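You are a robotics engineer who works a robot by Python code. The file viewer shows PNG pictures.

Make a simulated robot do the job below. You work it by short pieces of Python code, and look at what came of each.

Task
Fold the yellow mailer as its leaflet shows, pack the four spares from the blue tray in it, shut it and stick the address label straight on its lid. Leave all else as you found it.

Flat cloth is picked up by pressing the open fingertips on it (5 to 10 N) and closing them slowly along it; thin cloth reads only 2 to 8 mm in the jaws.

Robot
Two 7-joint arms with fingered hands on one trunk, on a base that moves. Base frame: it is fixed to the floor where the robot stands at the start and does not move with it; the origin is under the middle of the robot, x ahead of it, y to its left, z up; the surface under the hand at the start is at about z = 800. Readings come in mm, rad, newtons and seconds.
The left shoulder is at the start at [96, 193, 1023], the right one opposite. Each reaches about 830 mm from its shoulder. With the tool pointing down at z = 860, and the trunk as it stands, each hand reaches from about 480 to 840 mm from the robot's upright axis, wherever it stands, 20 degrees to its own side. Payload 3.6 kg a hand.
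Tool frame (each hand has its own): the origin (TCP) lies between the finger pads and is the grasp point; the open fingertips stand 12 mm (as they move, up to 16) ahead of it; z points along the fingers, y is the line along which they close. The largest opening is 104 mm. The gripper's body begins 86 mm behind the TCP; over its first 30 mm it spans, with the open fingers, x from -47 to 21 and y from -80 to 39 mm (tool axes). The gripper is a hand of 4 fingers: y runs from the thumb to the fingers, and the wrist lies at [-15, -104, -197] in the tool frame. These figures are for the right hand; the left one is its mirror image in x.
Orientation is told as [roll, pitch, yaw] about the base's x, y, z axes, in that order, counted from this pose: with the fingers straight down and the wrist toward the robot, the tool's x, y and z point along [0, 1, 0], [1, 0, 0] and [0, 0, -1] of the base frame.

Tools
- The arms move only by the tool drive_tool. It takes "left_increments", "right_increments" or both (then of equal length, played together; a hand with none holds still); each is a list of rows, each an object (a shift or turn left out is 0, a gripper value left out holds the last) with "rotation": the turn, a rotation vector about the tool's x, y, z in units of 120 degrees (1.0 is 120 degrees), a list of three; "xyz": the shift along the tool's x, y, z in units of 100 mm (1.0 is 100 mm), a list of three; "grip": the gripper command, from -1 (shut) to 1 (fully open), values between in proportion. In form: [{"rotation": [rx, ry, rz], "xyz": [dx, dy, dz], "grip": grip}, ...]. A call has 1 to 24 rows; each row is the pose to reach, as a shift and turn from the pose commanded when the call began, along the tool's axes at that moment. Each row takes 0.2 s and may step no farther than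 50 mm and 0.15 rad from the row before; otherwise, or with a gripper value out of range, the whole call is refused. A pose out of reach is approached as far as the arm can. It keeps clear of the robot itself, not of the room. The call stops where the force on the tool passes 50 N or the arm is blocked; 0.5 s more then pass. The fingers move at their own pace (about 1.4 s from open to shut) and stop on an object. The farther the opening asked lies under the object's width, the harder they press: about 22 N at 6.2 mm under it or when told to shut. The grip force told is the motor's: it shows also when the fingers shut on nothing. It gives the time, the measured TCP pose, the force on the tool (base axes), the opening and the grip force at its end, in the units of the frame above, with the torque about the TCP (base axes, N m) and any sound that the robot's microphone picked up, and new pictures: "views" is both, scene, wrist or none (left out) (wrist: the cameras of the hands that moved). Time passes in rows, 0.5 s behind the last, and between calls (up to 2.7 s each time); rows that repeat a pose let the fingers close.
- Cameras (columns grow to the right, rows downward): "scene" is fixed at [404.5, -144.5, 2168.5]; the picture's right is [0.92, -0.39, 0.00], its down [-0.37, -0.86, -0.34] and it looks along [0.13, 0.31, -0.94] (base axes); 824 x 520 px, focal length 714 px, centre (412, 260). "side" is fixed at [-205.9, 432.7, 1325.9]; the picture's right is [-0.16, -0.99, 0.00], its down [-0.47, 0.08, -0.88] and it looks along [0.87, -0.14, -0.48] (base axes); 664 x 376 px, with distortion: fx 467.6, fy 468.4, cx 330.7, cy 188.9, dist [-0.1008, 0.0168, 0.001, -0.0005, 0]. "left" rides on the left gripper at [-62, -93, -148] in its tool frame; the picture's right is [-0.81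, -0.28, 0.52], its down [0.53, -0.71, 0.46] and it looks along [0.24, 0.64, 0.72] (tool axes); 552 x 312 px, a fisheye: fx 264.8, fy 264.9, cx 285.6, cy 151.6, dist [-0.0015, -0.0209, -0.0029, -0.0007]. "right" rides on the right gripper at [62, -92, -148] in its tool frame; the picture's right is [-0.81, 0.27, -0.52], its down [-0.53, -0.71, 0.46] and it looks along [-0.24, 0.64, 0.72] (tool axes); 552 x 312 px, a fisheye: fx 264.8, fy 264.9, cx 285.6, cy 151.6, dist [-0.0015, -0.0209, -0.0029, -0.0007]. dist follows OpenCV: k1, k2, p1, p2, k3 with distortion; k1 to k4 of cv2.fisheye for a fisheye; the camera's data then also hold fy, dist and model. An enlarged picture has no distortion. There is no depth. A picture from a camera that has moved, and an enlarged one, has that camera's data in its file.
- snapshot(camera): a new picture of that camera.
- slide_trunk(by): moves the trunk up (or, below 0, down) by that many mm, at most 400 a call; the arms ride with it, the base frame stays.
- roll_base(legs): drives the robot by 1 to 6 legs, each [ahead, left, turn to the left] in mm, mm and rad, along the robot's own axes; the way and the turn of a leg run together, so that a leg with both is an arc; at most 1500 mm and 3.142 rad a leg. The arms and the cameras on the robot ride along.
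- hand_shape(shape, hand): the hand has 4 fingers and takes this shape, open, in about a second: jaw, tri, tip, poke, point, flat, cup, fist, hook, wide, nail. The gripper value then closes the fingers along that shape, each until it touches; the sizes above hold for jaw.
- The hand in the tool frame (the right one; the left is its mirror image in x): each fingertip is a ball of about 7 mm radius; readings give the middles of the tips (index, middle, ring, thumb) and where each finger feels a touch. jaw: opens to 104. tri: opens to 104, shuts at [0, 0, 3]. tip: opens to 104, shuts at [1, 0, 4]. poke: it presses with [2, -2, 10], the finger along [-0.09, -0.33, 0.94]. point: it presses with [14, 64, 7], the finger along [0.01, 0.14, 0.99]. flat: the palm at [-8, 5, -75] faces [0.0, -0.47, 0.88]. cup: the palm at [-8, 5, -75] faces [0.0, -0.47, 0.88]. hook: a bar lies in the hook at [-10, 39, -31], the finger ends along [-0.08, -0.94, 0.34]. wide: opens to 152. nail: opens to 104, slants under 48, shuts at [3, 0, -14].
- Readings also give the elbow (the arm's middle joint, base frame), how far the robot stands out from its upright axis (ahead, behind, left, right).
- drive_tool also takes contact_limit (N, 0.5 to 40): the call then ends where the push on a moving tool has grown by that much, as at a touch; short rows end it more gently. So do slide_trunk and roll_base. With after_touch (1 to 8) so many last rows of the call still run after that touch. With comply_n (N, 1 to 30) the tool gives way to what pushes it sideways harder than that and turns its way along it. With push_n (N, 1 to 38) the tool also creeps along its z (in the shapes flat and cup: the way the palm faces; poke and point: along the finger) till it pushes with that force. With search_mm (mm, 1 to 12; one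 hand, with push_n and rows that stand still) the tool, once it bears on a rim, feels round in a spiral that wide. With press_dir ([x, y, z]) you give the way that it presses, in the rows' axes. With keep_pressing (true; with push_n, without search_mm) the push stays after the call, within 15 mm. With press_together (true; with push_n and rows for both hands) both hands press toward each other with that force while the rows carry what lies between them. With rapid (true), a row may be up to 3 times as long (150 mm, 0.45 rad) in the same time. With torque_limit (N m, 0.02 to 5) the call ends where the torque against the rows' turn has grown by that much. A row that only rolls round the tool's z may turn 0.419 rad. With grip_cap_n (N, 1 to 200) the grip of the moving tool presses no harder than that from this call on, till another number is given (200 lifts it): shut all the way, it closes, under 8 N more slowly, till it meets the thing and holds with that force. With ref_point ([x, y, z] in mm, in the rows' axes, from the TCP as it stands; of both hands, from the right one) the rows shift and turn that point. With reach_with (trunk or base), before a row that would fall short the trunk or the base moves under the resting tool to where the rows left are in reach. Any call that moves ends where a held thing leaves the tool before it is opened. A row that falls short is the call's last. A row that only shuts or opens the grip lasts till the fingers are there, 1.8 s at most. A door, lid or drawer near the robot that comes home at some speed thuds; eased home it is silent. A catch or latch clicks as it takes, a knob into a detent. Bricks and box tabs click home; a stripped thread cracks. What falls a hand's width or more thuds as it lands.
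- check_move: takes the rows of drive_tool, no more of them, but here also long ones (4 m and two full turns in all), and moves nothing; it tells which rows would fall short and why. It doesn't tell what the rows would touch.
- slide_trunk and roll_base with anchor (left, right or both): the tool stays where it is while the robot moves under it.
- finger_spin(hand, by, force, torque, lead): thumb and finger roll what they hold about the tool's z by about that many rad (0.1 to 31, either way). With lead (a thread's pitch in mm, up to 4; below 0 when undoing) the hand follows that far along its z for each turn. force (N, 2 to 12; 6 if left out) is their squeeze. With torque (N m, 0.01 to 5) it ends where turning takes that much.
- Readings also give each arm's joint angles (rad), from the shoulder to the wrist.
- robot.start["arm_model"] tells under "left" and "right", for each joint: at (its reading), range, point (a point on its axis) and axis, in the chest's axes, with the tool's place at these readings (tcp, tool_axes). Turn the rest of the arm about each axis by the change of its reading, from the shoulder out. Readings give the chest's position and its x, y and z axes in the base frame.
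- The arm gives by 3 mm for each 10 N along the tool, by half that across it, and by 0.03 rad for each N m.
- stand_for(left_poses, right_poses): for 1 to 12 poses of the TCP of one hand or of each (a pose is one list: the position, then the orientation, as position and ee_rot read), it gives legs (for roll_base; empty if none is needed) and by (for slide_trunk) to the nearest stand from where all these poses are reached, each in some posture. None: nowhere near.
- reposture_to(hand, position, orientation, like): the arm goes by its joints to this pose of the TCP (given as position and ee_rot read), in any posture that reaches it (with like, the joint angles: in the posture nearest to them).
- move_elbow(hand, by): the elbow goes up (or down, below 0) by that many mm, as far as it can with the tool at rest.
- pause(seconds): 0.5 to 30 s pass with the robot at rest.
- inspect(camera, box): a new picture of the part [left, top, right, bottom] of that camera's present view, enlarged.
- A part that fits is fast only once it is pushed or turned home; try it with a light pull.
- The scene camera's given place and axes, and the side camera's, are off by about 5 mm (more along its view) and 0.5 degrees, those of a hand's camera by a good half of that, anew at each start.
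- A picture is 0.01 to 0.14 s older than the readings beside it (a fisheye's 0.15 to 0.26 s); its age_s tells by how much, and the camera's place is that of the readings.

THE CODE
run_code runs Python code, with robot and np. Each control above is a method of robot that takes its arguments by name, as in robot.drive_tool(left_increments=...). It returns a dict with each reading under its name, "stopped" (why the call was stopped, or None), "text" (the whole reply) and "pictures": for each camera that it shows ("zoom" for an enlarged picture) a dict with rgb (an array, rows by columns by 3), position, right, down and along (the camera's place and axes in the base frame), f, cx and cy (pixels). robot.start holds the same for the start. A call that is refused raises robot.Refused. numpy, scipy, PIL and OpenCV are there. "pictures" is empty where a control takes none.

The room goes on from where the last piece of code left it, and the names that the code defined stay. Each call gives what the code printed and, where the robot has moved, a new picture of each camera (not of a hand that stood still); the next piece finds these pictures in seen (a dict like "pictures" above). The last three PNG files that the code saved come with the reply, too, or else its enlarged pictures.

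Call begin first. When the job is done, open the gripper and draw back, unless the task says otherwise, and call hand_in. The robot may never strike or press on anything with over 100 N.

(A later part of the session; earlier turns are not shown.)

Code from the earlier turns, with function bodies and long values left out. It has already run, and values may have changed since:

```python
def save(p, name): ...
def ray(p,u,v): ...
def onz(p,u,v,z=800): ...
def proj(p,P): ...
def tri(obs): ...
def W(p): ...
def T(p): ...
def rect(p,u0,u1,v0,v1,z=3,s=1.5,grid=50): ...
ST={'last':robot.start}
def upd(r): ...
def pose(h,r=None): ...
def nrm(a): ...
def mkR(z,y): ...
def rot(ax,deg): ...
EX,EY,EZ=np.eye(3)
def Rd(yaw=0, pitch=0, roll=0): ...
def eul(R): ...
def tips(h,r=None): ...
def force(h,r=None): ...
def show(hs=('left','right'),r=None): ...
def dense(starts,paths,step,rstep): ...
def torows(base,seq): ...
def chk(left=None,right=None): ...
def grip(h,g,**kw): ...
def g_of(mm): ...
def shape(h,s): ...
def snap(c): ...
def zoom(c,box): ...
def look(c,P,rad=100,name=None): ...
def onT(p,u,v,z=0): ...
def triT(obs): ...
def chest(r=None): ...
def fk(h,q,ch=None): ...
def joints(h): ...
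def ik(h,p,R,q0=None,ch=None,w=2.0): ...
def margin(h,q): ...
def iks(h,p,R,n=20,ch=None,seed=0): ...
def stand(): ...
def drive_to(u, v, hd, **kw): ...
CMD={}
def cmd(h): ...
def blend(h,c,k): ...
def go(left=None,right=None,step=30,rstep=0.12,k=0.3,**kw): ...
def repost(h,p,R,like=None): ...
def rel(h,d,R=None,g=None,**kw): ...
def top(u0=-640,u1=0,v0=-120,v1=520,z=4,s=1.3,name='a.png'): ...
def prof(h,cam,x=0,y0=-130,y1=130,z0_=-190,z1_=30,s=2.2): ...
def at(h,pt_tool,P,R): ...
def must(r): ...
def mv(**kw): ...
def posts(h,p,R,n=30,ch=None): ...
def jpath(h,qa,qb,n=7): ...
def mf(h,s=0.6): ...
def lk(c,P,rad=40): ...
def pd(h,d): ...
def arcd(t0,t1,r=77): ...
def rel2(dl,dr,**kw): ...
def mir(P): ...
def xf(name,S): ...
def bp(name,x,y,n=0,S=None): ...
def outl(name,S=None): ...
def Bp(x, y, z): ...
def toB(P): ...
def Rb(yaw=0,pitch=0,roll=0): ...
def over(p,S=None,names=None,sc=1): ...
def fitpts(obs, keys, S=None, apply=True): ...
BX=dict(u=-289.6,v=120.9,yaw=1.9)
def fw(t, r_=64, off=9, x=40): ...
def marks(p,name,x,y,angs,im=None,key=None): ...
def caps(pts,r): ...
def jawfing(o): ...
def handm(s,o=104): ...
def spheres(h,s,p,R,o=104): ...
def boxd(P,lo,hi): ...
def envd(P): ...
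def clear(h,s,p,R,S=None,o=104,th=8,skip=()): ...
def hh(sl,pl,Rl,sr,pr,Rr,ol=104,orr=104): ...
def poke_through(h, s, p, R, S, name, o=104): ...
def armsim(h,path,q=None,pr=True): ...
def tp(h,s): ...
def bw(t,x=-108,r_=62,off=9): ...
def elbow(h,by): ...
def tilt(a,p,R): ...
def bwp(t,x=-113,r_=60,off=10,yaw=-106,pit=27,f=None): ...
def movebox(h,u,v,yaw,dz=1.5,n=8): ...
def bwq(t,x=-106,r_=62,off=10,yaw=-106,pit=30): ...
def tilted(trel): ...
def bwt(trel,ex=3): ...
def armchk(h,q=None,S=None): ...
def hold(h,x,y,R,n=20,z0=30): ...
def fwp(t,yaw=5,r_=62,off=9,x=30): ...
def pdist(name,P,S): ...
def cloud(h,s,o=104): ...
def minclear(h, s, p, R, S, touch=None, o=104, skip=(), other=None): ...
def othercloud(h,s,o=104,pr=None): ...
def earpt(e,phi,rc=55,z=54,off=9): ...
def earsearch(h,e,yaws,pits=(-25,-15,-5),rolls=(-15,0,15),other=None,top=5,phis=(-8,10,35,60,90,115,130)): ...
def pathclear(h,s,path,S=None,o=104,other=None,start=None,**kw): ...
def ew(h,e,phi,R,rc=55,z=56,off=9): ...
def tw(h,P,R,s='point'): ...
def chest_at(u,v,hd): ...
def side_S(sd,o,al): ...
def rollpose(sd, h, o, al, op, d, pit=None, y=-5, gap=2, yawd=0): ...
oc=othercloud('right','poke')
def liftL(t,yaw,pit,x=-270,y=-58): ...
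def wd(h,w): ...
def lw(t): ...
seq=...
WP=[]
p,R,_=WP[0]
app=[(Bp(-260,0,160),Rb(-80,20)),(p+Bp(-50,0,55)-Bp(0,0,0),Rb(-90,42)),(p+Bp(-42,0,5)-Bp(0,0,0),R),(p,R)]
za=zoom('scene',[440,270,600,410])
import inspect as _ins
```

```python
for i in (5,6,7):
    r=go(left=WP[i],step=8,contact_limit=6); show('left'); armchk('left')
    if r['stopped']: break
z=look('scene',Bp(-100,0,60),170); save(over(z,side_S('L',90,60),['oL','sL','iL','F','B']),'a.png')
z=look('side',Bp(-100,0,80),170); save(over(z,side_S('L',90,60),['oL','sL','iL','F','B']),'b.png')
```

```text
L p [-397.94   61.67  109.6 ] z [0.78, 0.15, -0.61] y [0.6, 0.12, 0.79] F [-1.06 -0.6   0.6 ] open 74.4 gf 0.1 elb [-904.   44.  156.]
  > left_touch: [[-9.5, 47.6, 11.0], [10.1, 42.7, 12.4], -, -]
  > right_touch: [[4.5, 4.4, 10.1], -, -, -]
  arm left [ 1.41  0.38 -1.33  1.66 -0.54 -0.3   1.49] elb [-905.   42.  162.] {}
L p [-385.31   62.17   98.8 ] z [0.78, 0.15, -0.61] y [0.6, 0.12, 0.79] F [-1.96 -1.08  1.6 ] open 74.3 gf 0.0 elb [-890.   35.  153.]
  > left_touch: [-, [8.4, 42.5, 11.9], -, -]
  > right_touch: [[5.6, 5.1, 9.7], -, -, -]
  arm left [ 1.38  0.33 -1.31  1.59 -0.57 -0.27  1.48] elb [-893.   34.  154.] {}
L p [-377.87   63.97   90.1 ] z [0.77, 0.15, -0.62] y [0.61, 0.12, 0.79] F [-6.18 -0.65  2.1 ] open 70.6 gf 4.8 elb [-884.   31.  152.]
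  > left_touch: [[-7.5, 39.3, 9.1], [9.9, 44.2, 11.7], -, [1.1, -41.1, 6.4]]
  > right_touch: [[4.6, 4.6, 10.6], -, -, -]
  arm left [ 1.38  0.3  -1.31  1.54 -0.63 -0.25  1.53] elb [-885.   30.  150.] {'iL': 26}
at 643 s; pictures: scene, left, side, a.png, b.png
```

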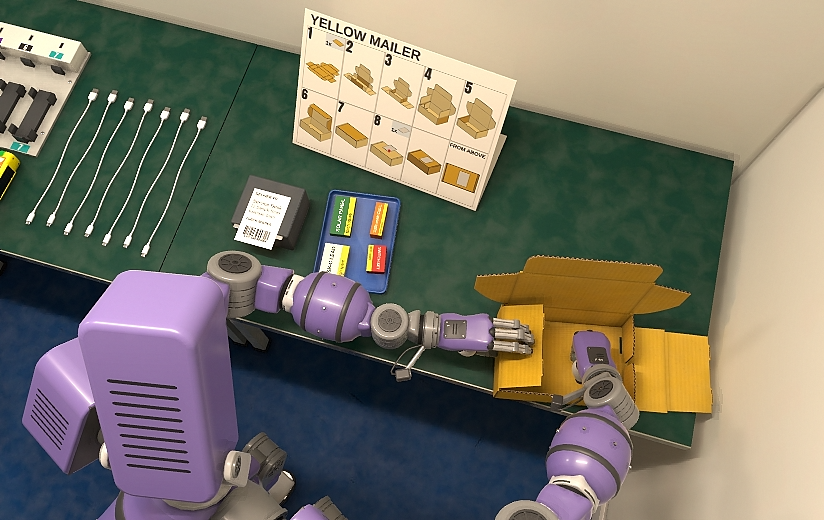

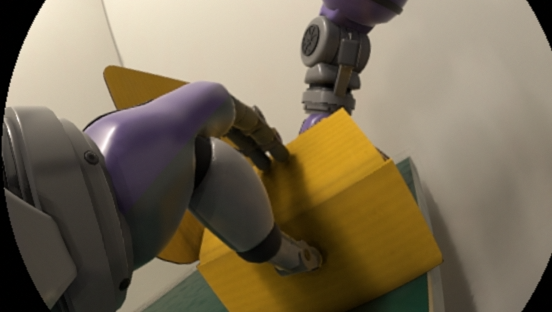

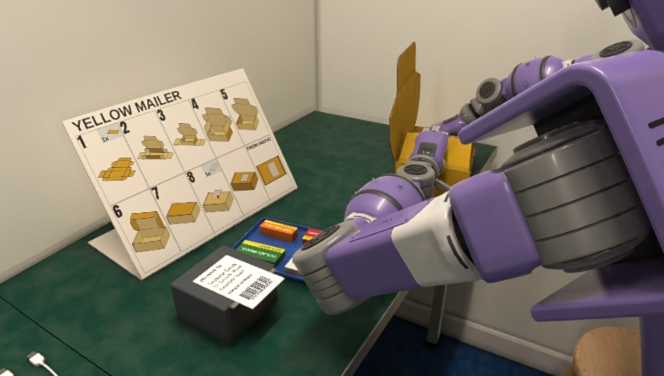

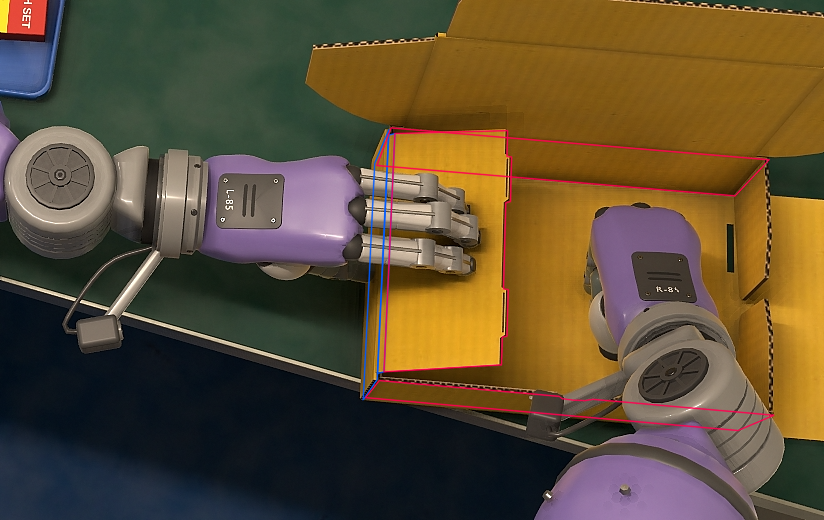

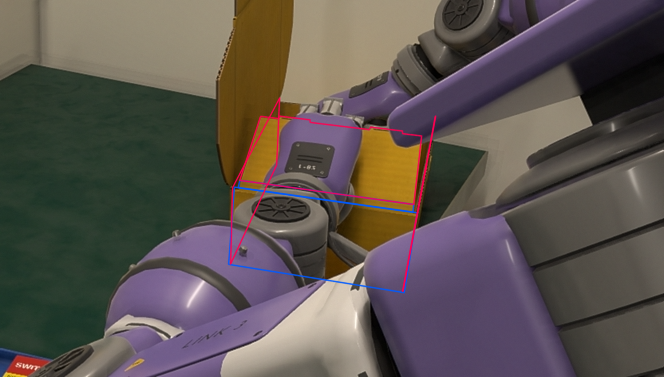

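```python
BX.update(oL=90,sL=45,iL=45)
seq2=[(75,68),(90,63),(105,58),(120,53),(135,48),(145,41),(155,33),(165,25),(172,19)]
WP2=[]
for al,op in seq2:
    p,R,pit,th,P=rollpose('L','left',90,al,op,52,None,gap=4); WP2.append((p,R,g_of(op+2))); print(al,op,pit,th.round(0),P.round(0),p.round(0), minclear('left','jaw',p,R,side_S('L',90,al),o=op,skip=('iL',),other=oc))
for i in (0,1,2):
    r=go(left=WP2[i],step=6,contact_limit=6); show('left'); armchk('left')
    if r['stopped']: break
z=look('scene',Bp(-100,0,60),170); save(over(z,side_S('L',90,seq2[i][0]),['oL','sL','iL','F','B']),'a.png')
```

```text
75 68 39.5 [-135.   -5.   59.] [-71.   6. 109.] [-373.   64.   86.] (3.9, 'thumb', 'oL')
90 63 27.5 [-135.   -5.   62.] [-66.   6.  96.] [-370.   65.   81.] (4.0, 'thumb', 'oL')
105 58 14.5 [-135.   -5.   65.] [-65.   6.  81.] [-369.   65.   76.] (4.0, 'thumb', 'oL')
120 53 1.5 [-135.   -5.   67.] [-68.   6.  67.] [-369.   65.   70.] (3.0, 'thumb', 'oL')
135 48 9.5 [-136.   -5.   46.] [-74.   6.  54.] [-373.   64.   53.] (4.0, 'thumb', 'oL')
145 41 2.0 [-135.   -5.   47.] [-80.   6.  47.] [-375.   64.   50.] (3.4, 'thumb', 'oL')
155 33 2.5 [-134.   -5.   40.] [-87.   6.  40.] [-378.   63.   43.] (2.3, 'thumb', 'oL')
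165 25 3.0 [-134.   -5.   35.] [-95.   6.  35.] [-382.   63.   38.] (2.2, 'thumb', 'oL')
172 19 3.5 [-134.   -5.   32.] [-101.    6.   32.] [-385.   62.   35.] (2.2, 'thumb', 'oL')
L p [-372.74   63.38   85.8 ] z [0.62, 0.12, -0.77] y [0.76, 0.15, 0.63] F [-1.06 -0.6   1.6 ] open 69.1 gf 0.0 elb [-857.   74.  230.]
  > left_touch: [-, [9.9, 42.5, 11.8], -, [-0.1, -37.3, 7.8]]
  > right_touch: [[4.9, 4.2, 9.8], -, -, -]
  arm left [ 1.73  0.29 -1.65  1.55 -0.18 -0.41  1.48] elb [-858.   73.  234.] {}
L p [-369.93   64.51   80.1 ] z [0.46, 0.09, -0.89] y [0.87, 0.17, 0.47] F [-3.01 -0.9   0.7 ] open 61.5 gf 2.5 elb [-822.   82.  307.]
  > left_touch: [[-7.8, 36.5, 10.3], [11.1, 39.1, 12.2], -, [-0.4, -33.5, 5.9]]
  > right_touch: [[5.0, 5.7, 10.8], -, -, -]
  arm left [ 2.    0.2  -1.9   1.5   0.24 -0.4   1.44] elb [-823.   80.  309.] {}
L p [-369.19   65.5    77.  ] z [0.25, 0.05, -0.97] y [0.95, 0.19, 0.25] F [-1.71 -2.17  0.2 ] open 58.3 gf 0.6 elb [-762.   49.  394.]
  > left_touch: [-, [11.2, 36.8, 10.8], -, [0.0, -31.6, 5.2]]
  > right_touch: [[5.0, 5.4, 10.8], -, -, -]
  arm left [ 2.31 -0.03 -2.25  1.36  0.79 -0.24  1.38] elb [-765.   48.  394.] {}
at 646 s; pictures: scene, left, side, a.png
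```

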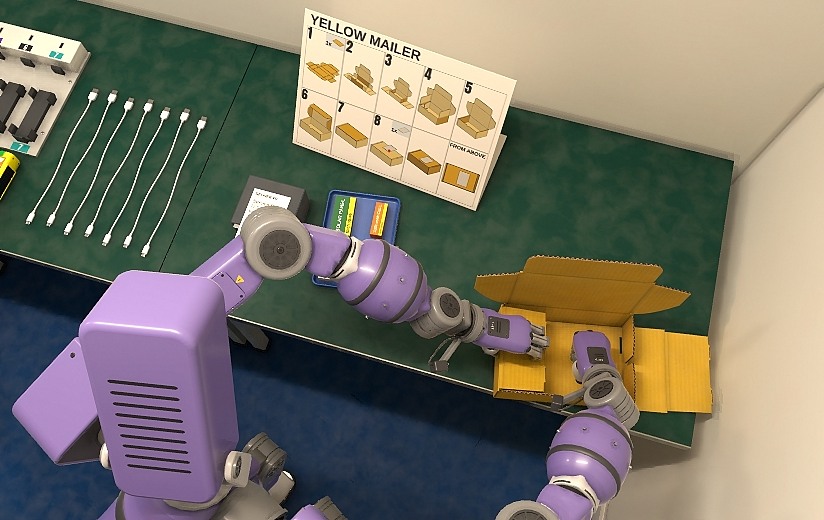

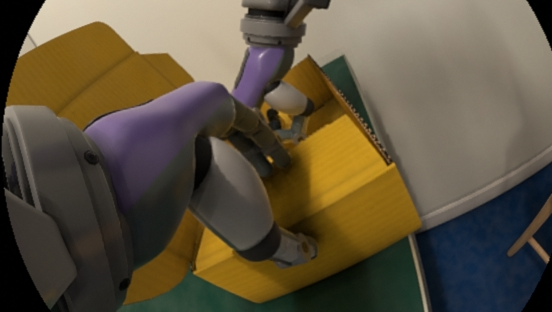

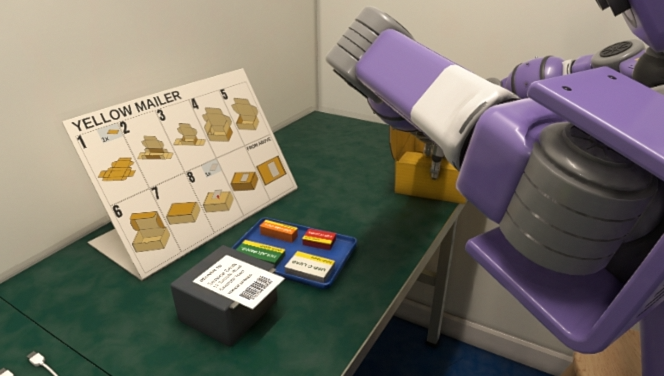

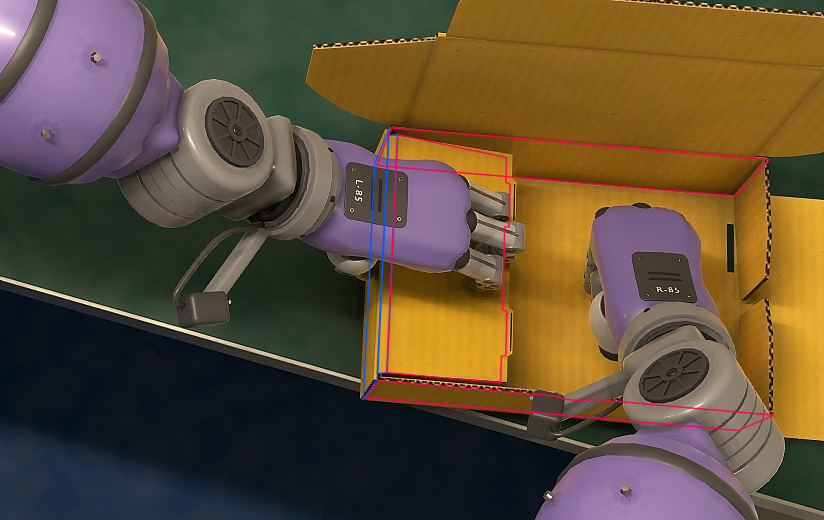

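```python
WP3=[]
for al,op in [(120,54),(135,49),(145,43),(155,36),(165,28),(172,22)]:
    p,R,pit,th,P=rollpose('L','left',90,al,op,52,8); WP3.append((p,R,g_of(op+2))); print(al,op,pit,th.round(0),P.round(0),p.round(0), minclear('left','jaw',p,R,side_S('L',90,al),o=op,skip=('iL',),other=oc))
for i in (0,1,2,3):
    r=go(left=WP3[i],step=5,contact_limit=6); show('left'); armchk('left')
    if r['stopped']: break
z=look('scene',Bp(-100,0,60),170); save(over(z,side_S('L',90,155),['oL','sL','iL','F','B']),'a.png')
```

```text
120 54 8 [-136.   -5.   60.] [-68.   6.  67.] [-370.   65.   66.] (4.0, 'thumb', 'oL')
135 49 8 [-137.   -5.   47.] [-74.   6.  54.] [-374.   64.   54.] (5.2, 'thumb', 'oL')
145 43 8 [-137.   -5.   41.] [-80.   6.  47.] [-376.   64.   47.] (5.0, 'thumb', 'oL')
155 36 8 [-137.   -5.   35.] [-87.   6.  40.] [-380.   63.   41.] (5.1, 'thumb', 'oL')
165 28 8 [-137.   -5.   31.] [-95.   6.  35.] [-384.   62.   36.] (5.1, 'thumb', 'oL')
172 22 8 [-137.   -5.   29.] [-101.    6.   32.] [-387.   62.   34.] (5.1, 'thumb', 'oL')
STOPPED: stopped in row 2 (left hand): the force on the tool changed by as much as was asked; the commanded pose now lies on the row's line, as far along as the tool got
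L p [-370.81   66.38   71.  ] z [0.19, 0.04, -0.98] y [0.96, 0.19, 0.19] F [-6.76 -0.74  1.8 ] open 49.0 gf 6.8 elb [-798.   67.  281.]
  > left_touch: [[-9.3, 29.4, 11.9], -, -, [-0.2, -27.8, 3.4]]
  > right_touch: [[5.3, 5.1, 9.7], -, -, -]
  arm left [ 1.9   0.11 -1.62  1.32  1.   -0.69  0.54] elb [-798.   65.  283.] {}
at 648 s; pictures: scene, left, side, a.png
```

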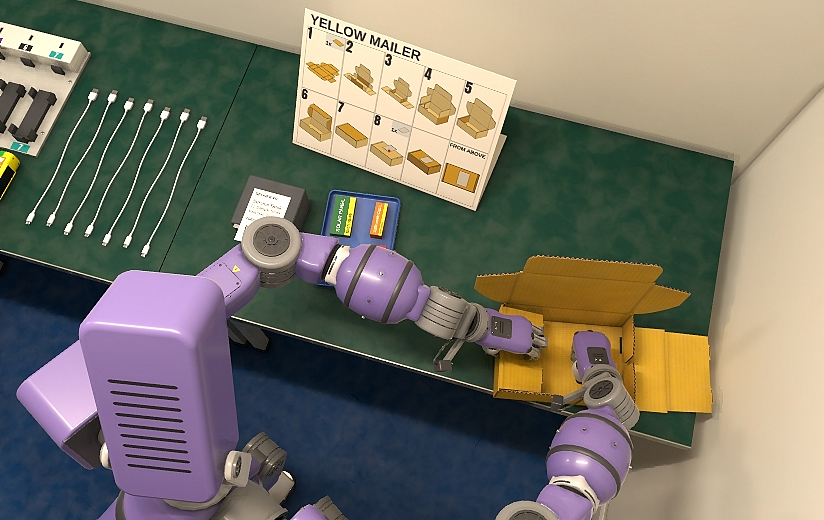

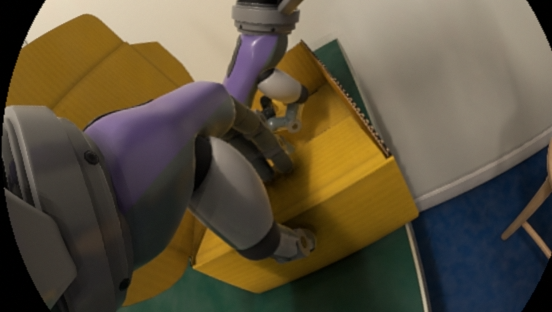

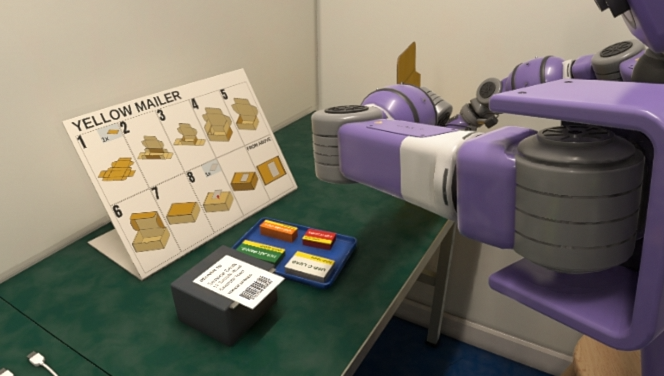

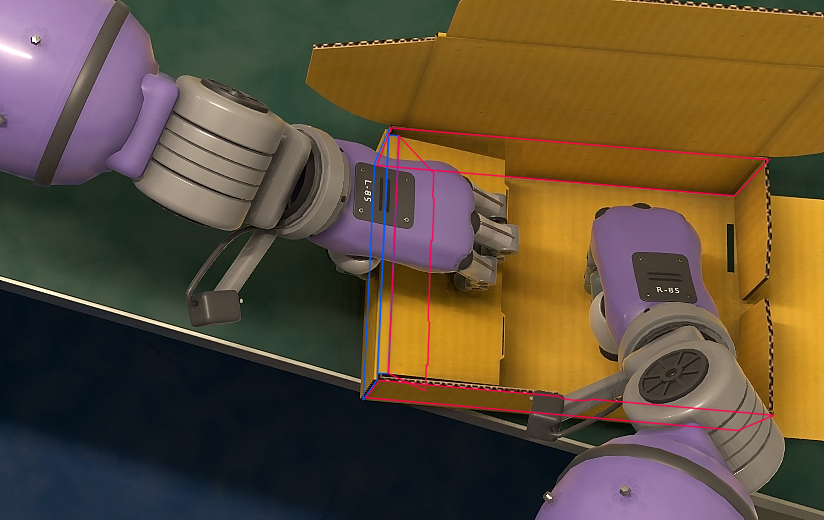

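```python
print(np.array(ST['last']['left_fingertips'])); print(toB(tips('left')).round(1)); print(toB(pose('left')[0]).round(1), toB(WP3[0][0]).round(1)); print(mf('left')); print(ST['last']['text'])
```

```text
[[ -5.6  28.9   3.7]
 [ 11.3  31.9   2.8]
 [ 26.8  28.8   0.4]
 [ -0.4 -32.6   3. ]]
[[ -73.5   -9.    72.9]
 [ -70.8    7.9   74.3]
 [ -74.4   23.4   76.1]
 [-134.    -4.2   61.8]]
[-102.6   -3.6   71. ] [-102.1   -5.    66.2]
[-4.62 -0.67  2.  ]
t: 648.9
left_position: [687.9, 51.4, 871.5]
left_ee_rot: [-0.002, -0.192, -0.486]
left_contact_force: [-4.0, 2.4, 2.0]
left_mean force: [-5.33, 2.43, 2.52]
left_wrist_torque: [0.03, 0.03, 0.02]
left_opening: 48.9
left_gripper_force: 1.1
left_shape: jaw
left_fingertips: [[-5.6, 28.9, 3.7], [11.6, 30.9, 3.1], [27.8, 26.9, -0.2], [0.7, -34.2, 2.7]]
left_touch: [-, [11.2, 30.1, 10.7], -, [-0.1, -28.1, 4.2]]
left_joint angles: [1.899, 0.108, -1.621, 1.323, 1.007, -0.686, 0.541]
left_elbow: [357.2, 317.9, 1084.2]
right_position: [803.4, 3.3, 811.4]
right_ee_rot: [-0.002, -0.067, 1.11]
right_contact_force: [-1.4, -1.9, 23.3]
right_mean force: [-1.98, -3.03, 23.68]
right_still pressing with: 24
right_wrist_torque: [0.15, 0.09, 0.02]
right_opening: 0.0
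right_gripper_force: 0.0
right_shape: poke
right_fingertips: [[2.0, 1.6, 2.6], [-9.6, -3.0, -47.1], [-24.7, -7.4, -54.3], [5.9, -4.1, -40.9]]
right_touch: [[4.6, 5.8, 10.0], -, -, -]
right_joint angles: [-1.093, 2.414, 1.077, 0.976, 2.487, -0.572, -0.953]
right_elbow: [534.2, -234.5, 1117.8]
trunk travel left (down, up): [-377.0, 159.0]
robot x, y, heading: [84.3, -13.5, 0.408]
stands out: [716.0, 267.0, 260.0, 468.0]
chest position: [135.0, 11.2, 1154.1]
chest axes: [[0.7973, 0.3426, -0.4968], [-0.3953, 0.9186, -0.0009], [0.456, 0.1971, 0.8679]]
stops so far: 1
at 649 s; pictures: scene, side
```

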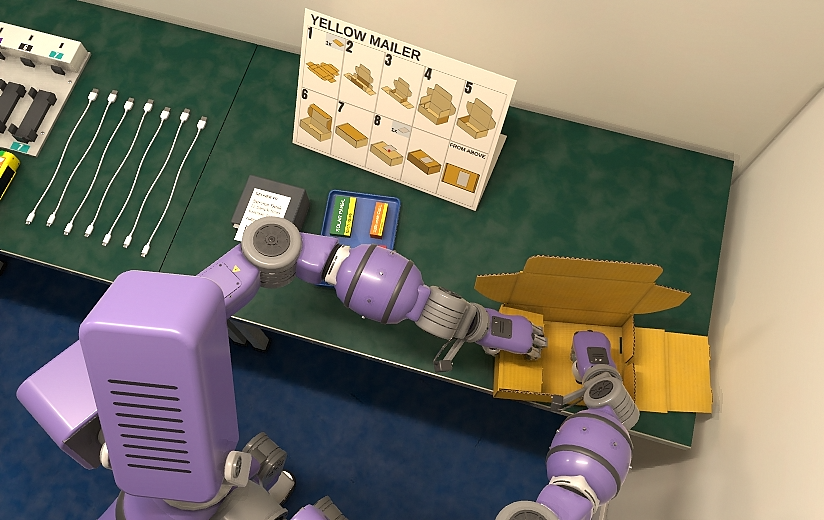

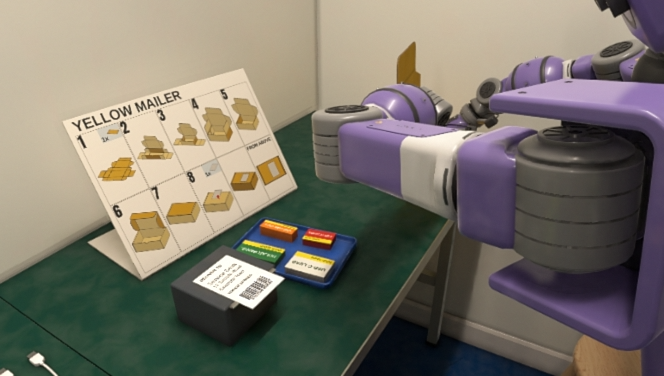

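```python
dx=rot(EZ,BX['yaw'])@np.array([-2.,0,0])
for i in (0,1,2,3):
    w=WP3[i]
    r=go(left=(w[0]+dx,w[1],w[2]),step=5,contact_limit=8); show('left'); print(toB(tips('left')).round(0).tolist())
    if r['stopped']: break
z=look('scene',Bp(-100,0,60),170); save(over(z,side_S('L',90,155),['oL','sL','iL','F','B']),'a.png')
```

```text
L p [-370.37   63.63   66.6 ] z [0.14, 0.03, -0.99] y [0.97, 0.19, 0.15] F [-0.41  0.18  1.9 ] open 49.6 gf 0.8 elb [-789.   64.  288.]
  > left_touch: [-, [12.6, 32.8, 12.3], -, [1.5, -27.8, 3.7]]
  > right_touch: [[4.7, 5.2, 10.3], -, -, -]
[[-72.0, -13.0, 68.0], [-69.0, 4.0, 68.0], [-76.0, 21.0, 71.0], [-136.0, -5.0, 59.0]]
L p [-374.62   63.14   54.3 ] z [0.14, 0.03, -0.99] y [0.97, 0.18, 0.14] F [1.17 0.31 2.2 ] open 51.0 gf 0.1 elb [-793.   61.  276.]
  > left_touch: [[-6.9, 27.3, 8.0], -, [29.9, 26.0, 7.2], -]
  > right_touch: [[5.5, 5.0, 10.3], -, -, -]
[[-76.0, -13.0, 56.0], [-73.0, 5.0, 55.0], [-80.0, 22.0, 58.0], [-141.0, -6.0, 46.0]]
L p [-377.24   63.19   47.6 ] z [0.14, 0.03, -0.99] y [0.97, 0.19, 0.14] F [0.5  1.44 2.6 ] open 45.6 gf 0.1 elb [-792.   63.  272.]
  > left_touch: [[-5.8, 25.2, 7.6], [12.2, 25.9, 8.5], -, -]
  > right_touch: [[5.4, 4.8, 9.6], -, -, -]
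[[-79.0, -11.0, 48.0], [-79.0, 5.0, 47.0], [-79.0, 22.0, 51.0], [-140.0, -6.0, 41.0]]
L p [-379.67   62.38   40.2 ] z [0.14, 0.03, -0.99] y [0.97, 0.19, 0.14] F [-1.15  0.61  1.7 ] open 38.1 gf 6.0 elb [-793.   64.  271.]
  > left_touch: [[-5.8, 21.4, 6.9], [10.9, 21.0, 7.0], [28.2, 19.1, 2.4], [0.2, -16.6, 2.6]]
  > right_touch: [[4.8, 4.9, 10.4], -, -, -]
[[-86.0, -12.0, 41.0], [-85.0, 5.0, 41.0], [-87.0, 22.0, 43.0], [-135.0, -5.0, 36.0]]
at 653 s; pictures: scene, left, side, a.png
```

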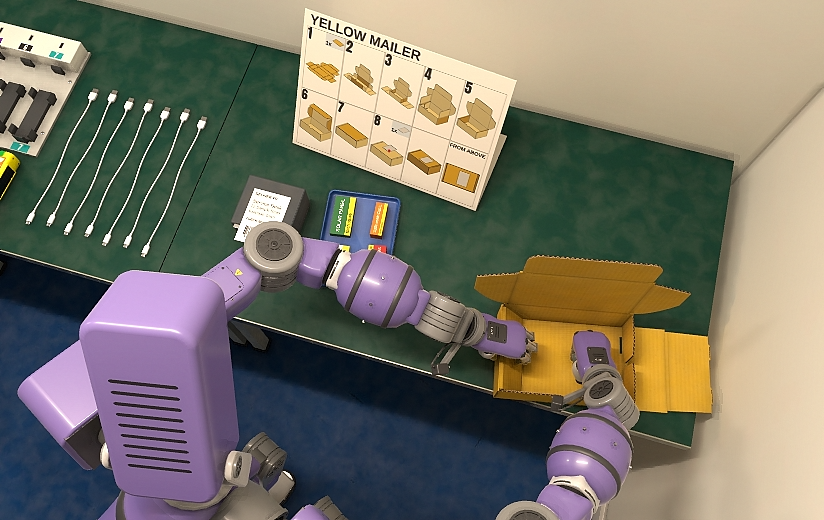

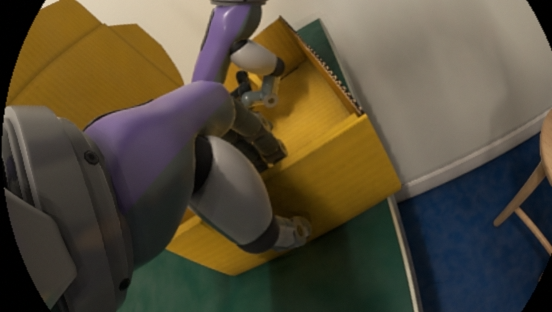

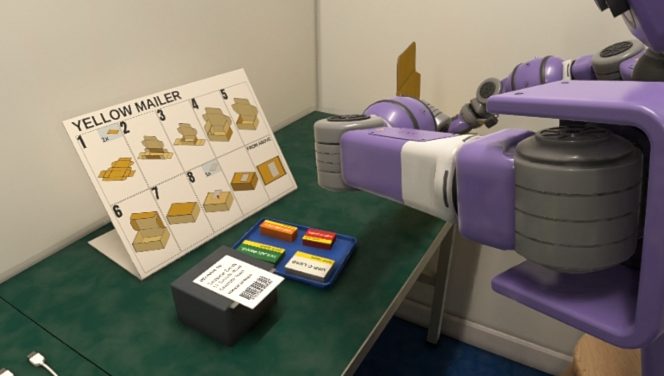

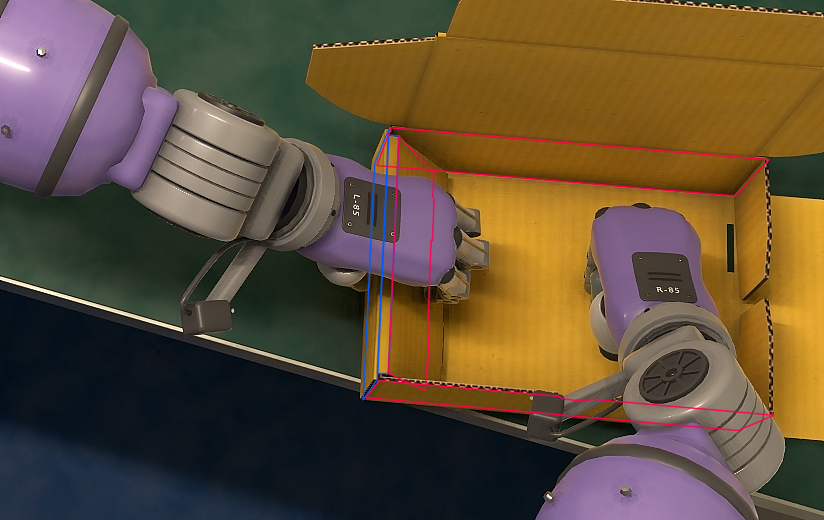

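```python
for i in (4,5):
    w=WP3[i]
    r=go(left=(w[0]+dx,w[1],w[2]),step=4,contact_limit=8); show('left'); print(toB(tips('left')).round(0).tolist())
    if r['stopped']: break
z=look('scene',Bp(-100,0,60),170); save(over(z,side_S('L',90,172),['oL','sL','iL','F','B']),'a.png')
z=look('right',Bp(-110,0,30),110); save(z,'b.png')
```

```text
L p [-386.33   61.2    35.1 ] z [0.14, 0.03, -0.99] y [0.97, 0.18, 0.14] F [-3.1  -0.47  4.1 ] open 28.6 gf 5.8 elb [-803.   62.  267.]
  > left_touch: [[-5.5, 13.9, 3.7], [11.5, 14.1, 4.4], -, [0.3, -10.7, 1.6]]
  > right_touch: [[5.6, 4.8, 9.4], -, -, -]
[[-99.0, -11.0, 34.0], [-98.0, 6.0, 35.0], [-98.0, 22.0, 39.0], [-134.0, -5.0, 32.0]]
L p [-387.69   60.35   35.2 ] z [0.14, 0.02, -0.99] y [0.97, 0.18, 0.14] F [0.42 0.6  4.5 ] open 25.7 gf 10.8 elb [-803.   67.  265.]
  > left_touch: [[-6.1, 15.4, 4.1], [10.9, 15.3, 4.6], [28.1, 13.9, 1.5], [-0.8, -9.7, 1.7]]
  > right_touch: [[5.1, 4.4, 10.1], -, -, -]
[[-101.0, -13.0, 35.0], [-99.0, 5.0, 35.0], [-101.0, 22.0, 39.0], [-135.0, -7.0, 32.0]]
at 654 s; pictures: scene, left, side, a.png, b.png
```

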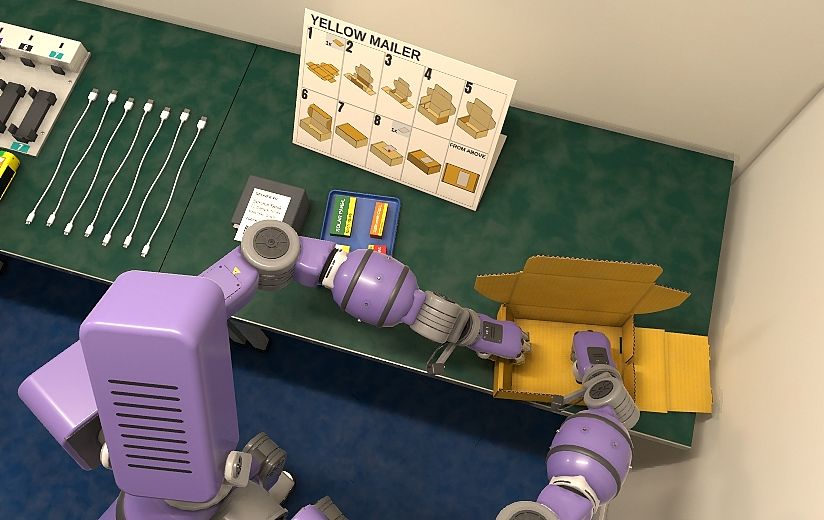

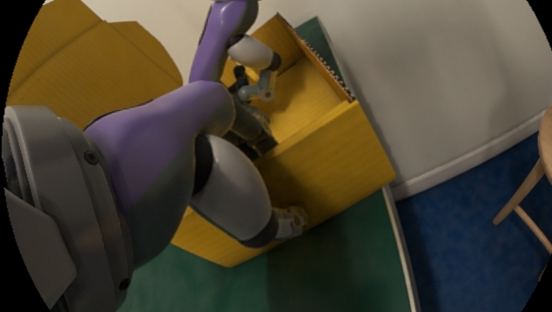

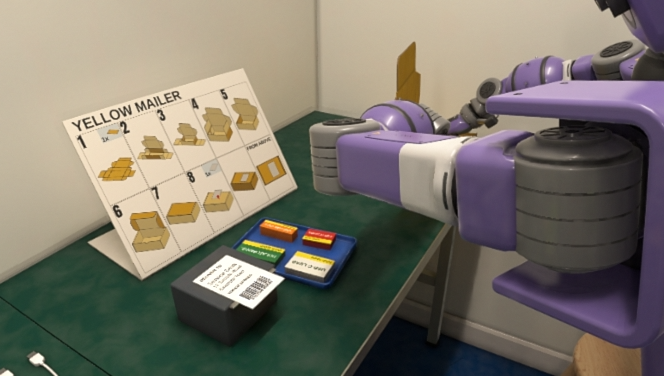

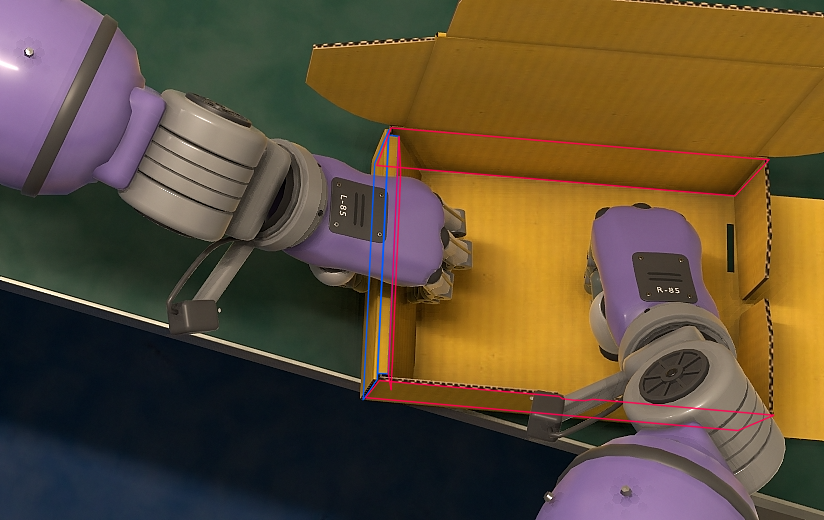

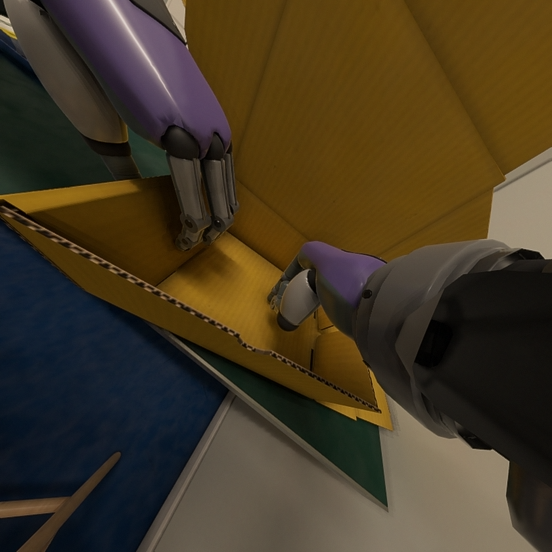

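```python
p,R=pose('left'); print(toB(p))
R=Rb(-90,8)
r=go(left=[(Bp(-119.5,-5,33),R,g_of(18)),(Bp(-121,-5,32),R,g_of(12)),(Bp(-122,-5,32),R,g_of(6)),(Bp(-122,-5,32),R,-1)],step=2,contact_limit=10); show('left'); print(toB(tips('left')).round(0).tolist()); print(r['text'])
z=look('scene',Bp(-100,0,60),170); save(over(z,side_S('L',90,180),['oL','sL','iL','F','B']),'a.png')
z=look('right',Bp(-110,0,30),70); save(z,'b.png')
```

```text
[-120.34   -6.26   35.2 ]
L p [-388.42   60.92   35.5 ] z [0.14, 0.03, -0.99] y [0.97, 0.19, 0.15] F [-1.12  0.9   7.  ] open 22.3 gf 21.6 elb [-801.   68.  264.]
  > left_touch: [[-6.0, 14.5, 4.2], [10.9, 14.1, 4.5], [28.2, 13.2, -0.4], [-0.2, -10.7, 2.6]]
  > right_touch: [[4.8, 5.0, 10.7], -, -, -]
[[-102.0, -11.0, 36.0], [-103.0, 6.0, 35.0], [-103.0, 22.0, 39.0], [-135.0, -6.0, 32.0]]
t: 655.4
left_position: [670.5, 58.7, 835.5]
left_ee_rot: [0.001, -0.148, -0.496]
left_contact_force: [-0.3, 1.4, 7.0]
left_wrist_torque: [-0.01, 0.0, -0.07]
left_opening: 22.3
left_gripper_force: 21.6
left_shape: jaw
left_fingertips: [[-5.8, 18.3, 2.7], [11.4, 18.0, 3.1], [28.0, 18.4, -0.9], [-0.5, -14.9, 1.4]]
left_touch: [[-6.0, 14.5, 4.2], [10.9, 14.1, 4.5], [28.2, 13.2, -0.4], [-0.2, -10.7, 2.6]]
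left_joint angles: [1.847, 0.129, -1.646, 1.337, 0.984, -0.684, 0.531]
left_elbow: [355.0, 325.2, 1064.5]
right_position: [803.4, 3.4, 811.4]
right_ee_rot: [0.001, -0.066, 1.109]
right_contact_force: [-1.6, -3.2, 23.6]
right_still pressing with: 24
right_wrist_torque: [0.17, 0.04, 0.02]
right_opening: 0.0
right_gripper_force: 0.0
right_shape: poke
right_fingertips: [[2.0, 1.6, 2.6], [-9.6, -3.0, -47.1], [-24.7, -7.4, -54.3], [5.9, -4.1, -40.9]]
right_touch: [[4.8, 5.0, 10.7], -, -, -]
right_joint angles: [-1.093, 2.414, 1.077, 0.976, 2.487, -0.572, -0.953]
right_elbow: [534.2, -234.5, 1117.8]
left joints allow a turn about the tool's z of: [0.175, -1.745]
trunk travel left (down, up): [-377.0, 159.0]
robot x, y, heading: [84.3, -13.5, 0.408]
stands out: [716.0, 267.0, 268.0, 469.0]
chest position: [135.0, 11.1, 1154.1]
chest axes: [[0.7973, 0.3427, -0.4968], [-0.3953, 0.9186, -0.0008], [0.4561, 0.197, 0.8679]]
stops so far: 1
at 655 s; pictures: scene, left, side, a.png, b.png
```

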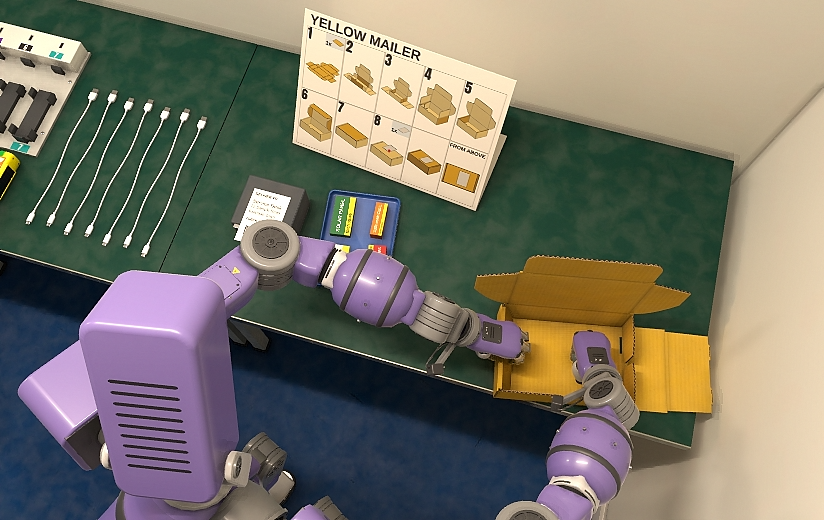

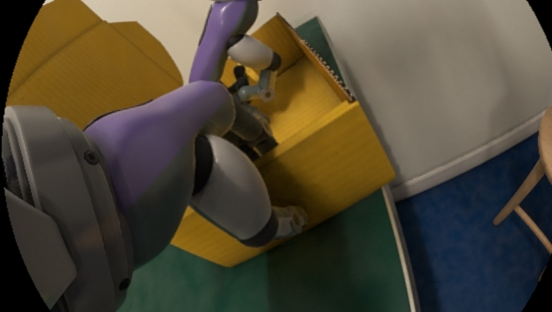

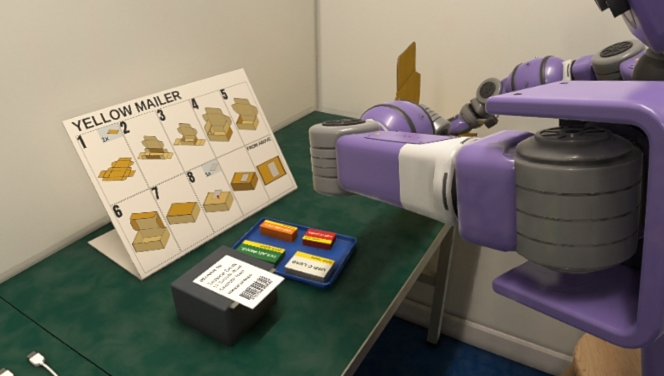

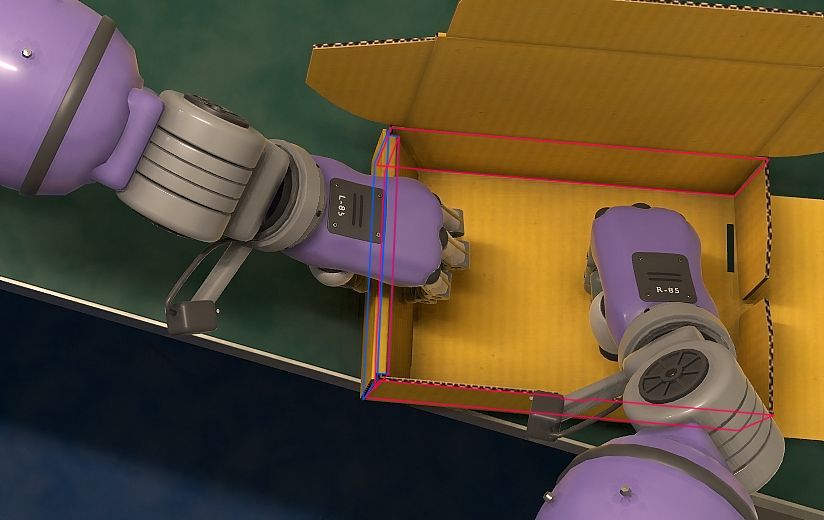

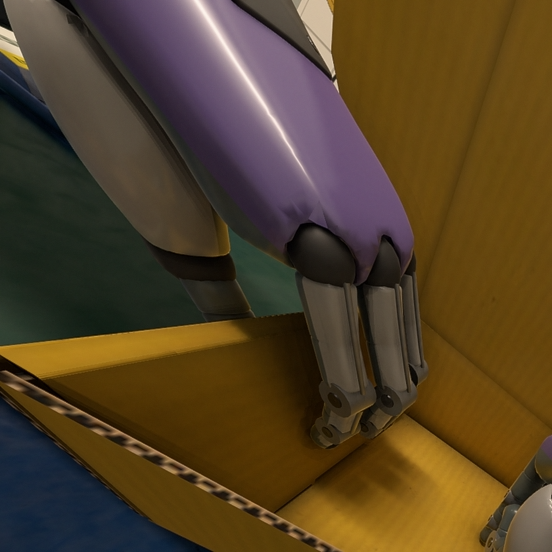

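```python
for i in range(3):
    r=rel('left',[0,0,1.5],g=-1,contact_limit=12); show('left'); print(toB(tips('left')).round(0).tolist(), force('right'))
z=look('scene',Bp(-110,0,40),100); save(z,'a.png')
```

```text
L p [-388.7    60.95   35.6 ] z [0.14, 0.03, -0.99] y [0.97, 0.18, 0.15] F [2.09 0.29 5.3 ] open 22.0 gf 22.0 elb [-804.   66.  268.]
  > left_touch: [[-6.4, 14.3, 3.9], [10.7, 14.2, 3.9], [28.0, 12.7, -0.6], [-0.3, -9.8, 2.9]]
  > right_touch: [[5.2, 5.1, 9.9], -, -, -]
[[-103.0, -11.0, 36.0], [-103.0, 6.0, 33.0], [-103.0, 22.0, 39.0], [-136.0, -6.0, 32.0]] [ 0.11 -3.14 24.5 ]
L p [-388.78   60.88   35.8 ] z [0.14, 0.03, -0.99] y [0.97, 0.18, 0.15] F [ 1.89 -0.26  4.7 ] open 21.8 gf 21.6 elb [-804.   66.  268.]
  > left_touch: [[-5.9, 13.6, 4.6], [11.2, 13.5, 3.7], [27.6, 12.7, -0.4], [-0.8, -10.5, 2.8]]
  > right_touch: [[5.6, 4.5, 10.3], -, -, -]
[[-103.0, -11.0, 36.0], [-102.0, 5.0, 35.0], [-103.0, 22.0, 39.0], [-135.0, -6.0, 32.0]] [-0.04 -4.55 24.9 ]
L p [-388.99   60.84   36.  ] z [0.14, 0.03, -0.99] y [0.97, 0.18, 0.14] F [2.68 1.15 1.1 ] open 21.6 gf 22.3 elb [-804.   66.  267.]
  > left_touch: [[-6.0, 14.9, 3.5], [11.3, 14.0, 3.9], [27.6, 12.7, -0.1], [-0.6, -8.8, 3.5]]
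  > right_touch: [[5.2, 4.9, 10.1], -, -, -]
[[-104.0, -11.0, 35.0], [-102.0, 5.0, 35.0], [-103.0, 22.0, 40.0], [-135.0, -6.0, 32.0]] [-1.05 -4.09 25.1 ]
at 657 s; pictures: scene, side, a.png
```

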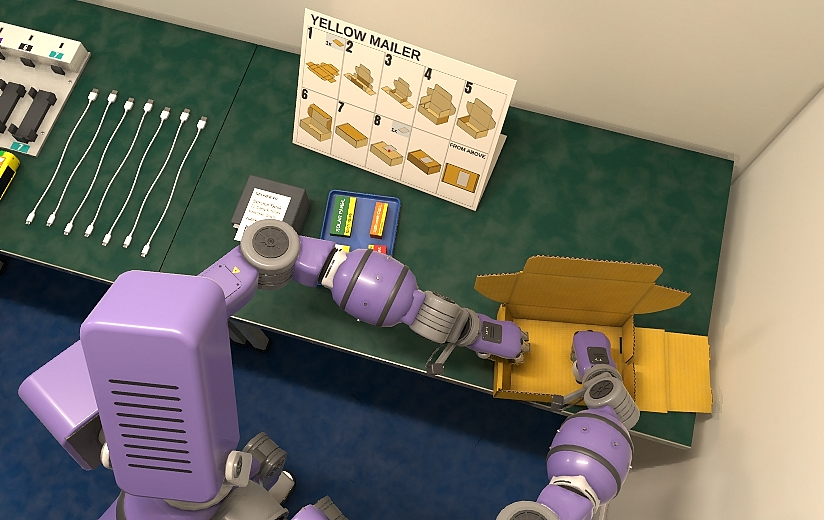

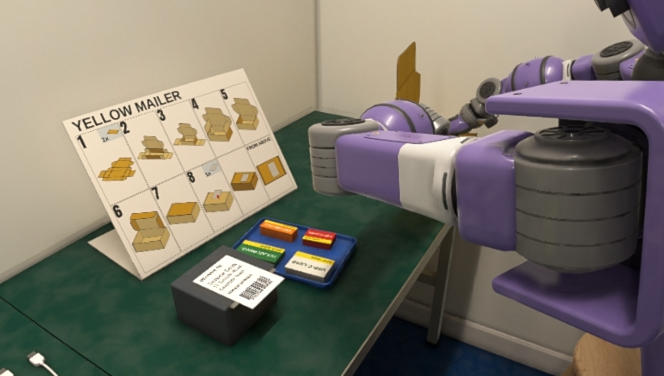

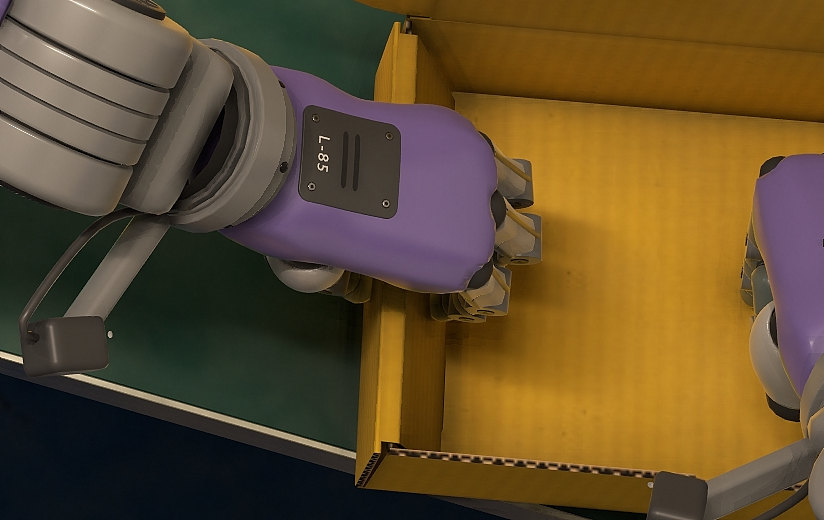

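```python
R=Rb(-90,5)
r=grip('left',g_of(36)); show('left'); CMD.clear()
r=go(left=(Bp(-118,-5,19),R),step=3,contact_limit=6); show('left'); print(toB(tips('left')).round(0).tolist())
z=look('scene',Bp(-110,0,40),100); save(z,'a.png')
```

```text
L p [-387.91   59.66   36.  ] z [0.14, 0.03, -0.99] y [0.97, 0.18, 0.14] F [0.86 0.05 1.  ] open 36.7 gf 0.1 elb [-804.   66.  267.]
  > left_touch: [[-6.6, 21.3, 5.7], [10.9, 21.1, 6.2], [28.0, 20.3, 2.0], -]
  > right_touch: [[5.1, 5.3, 9.8], -, -, -]
L p [-387.13   63.77   18.8 ] z [0.08, 0.02, -1.0] y [0.98, 0.19, 0.08] F [0.4  0.46 1.  ] open 35.5 gf 0.0 elb [-792.   56.  261.]
  > left_touch: [[-5.6, 19.2, 5.7], [11.2, 19.3, 5.0], -, -]
  > right_touch: [[5.2, 5.2, 9.4], -, -, -]
[[-94.0, -10.0, 16.0], [-94.0, 8.0, 17.0], [-93.0, 25.0, 21.0], [-144.0, -3.0, 14.0]]
at 661 s; pictures: scene, left, side, a.png
```

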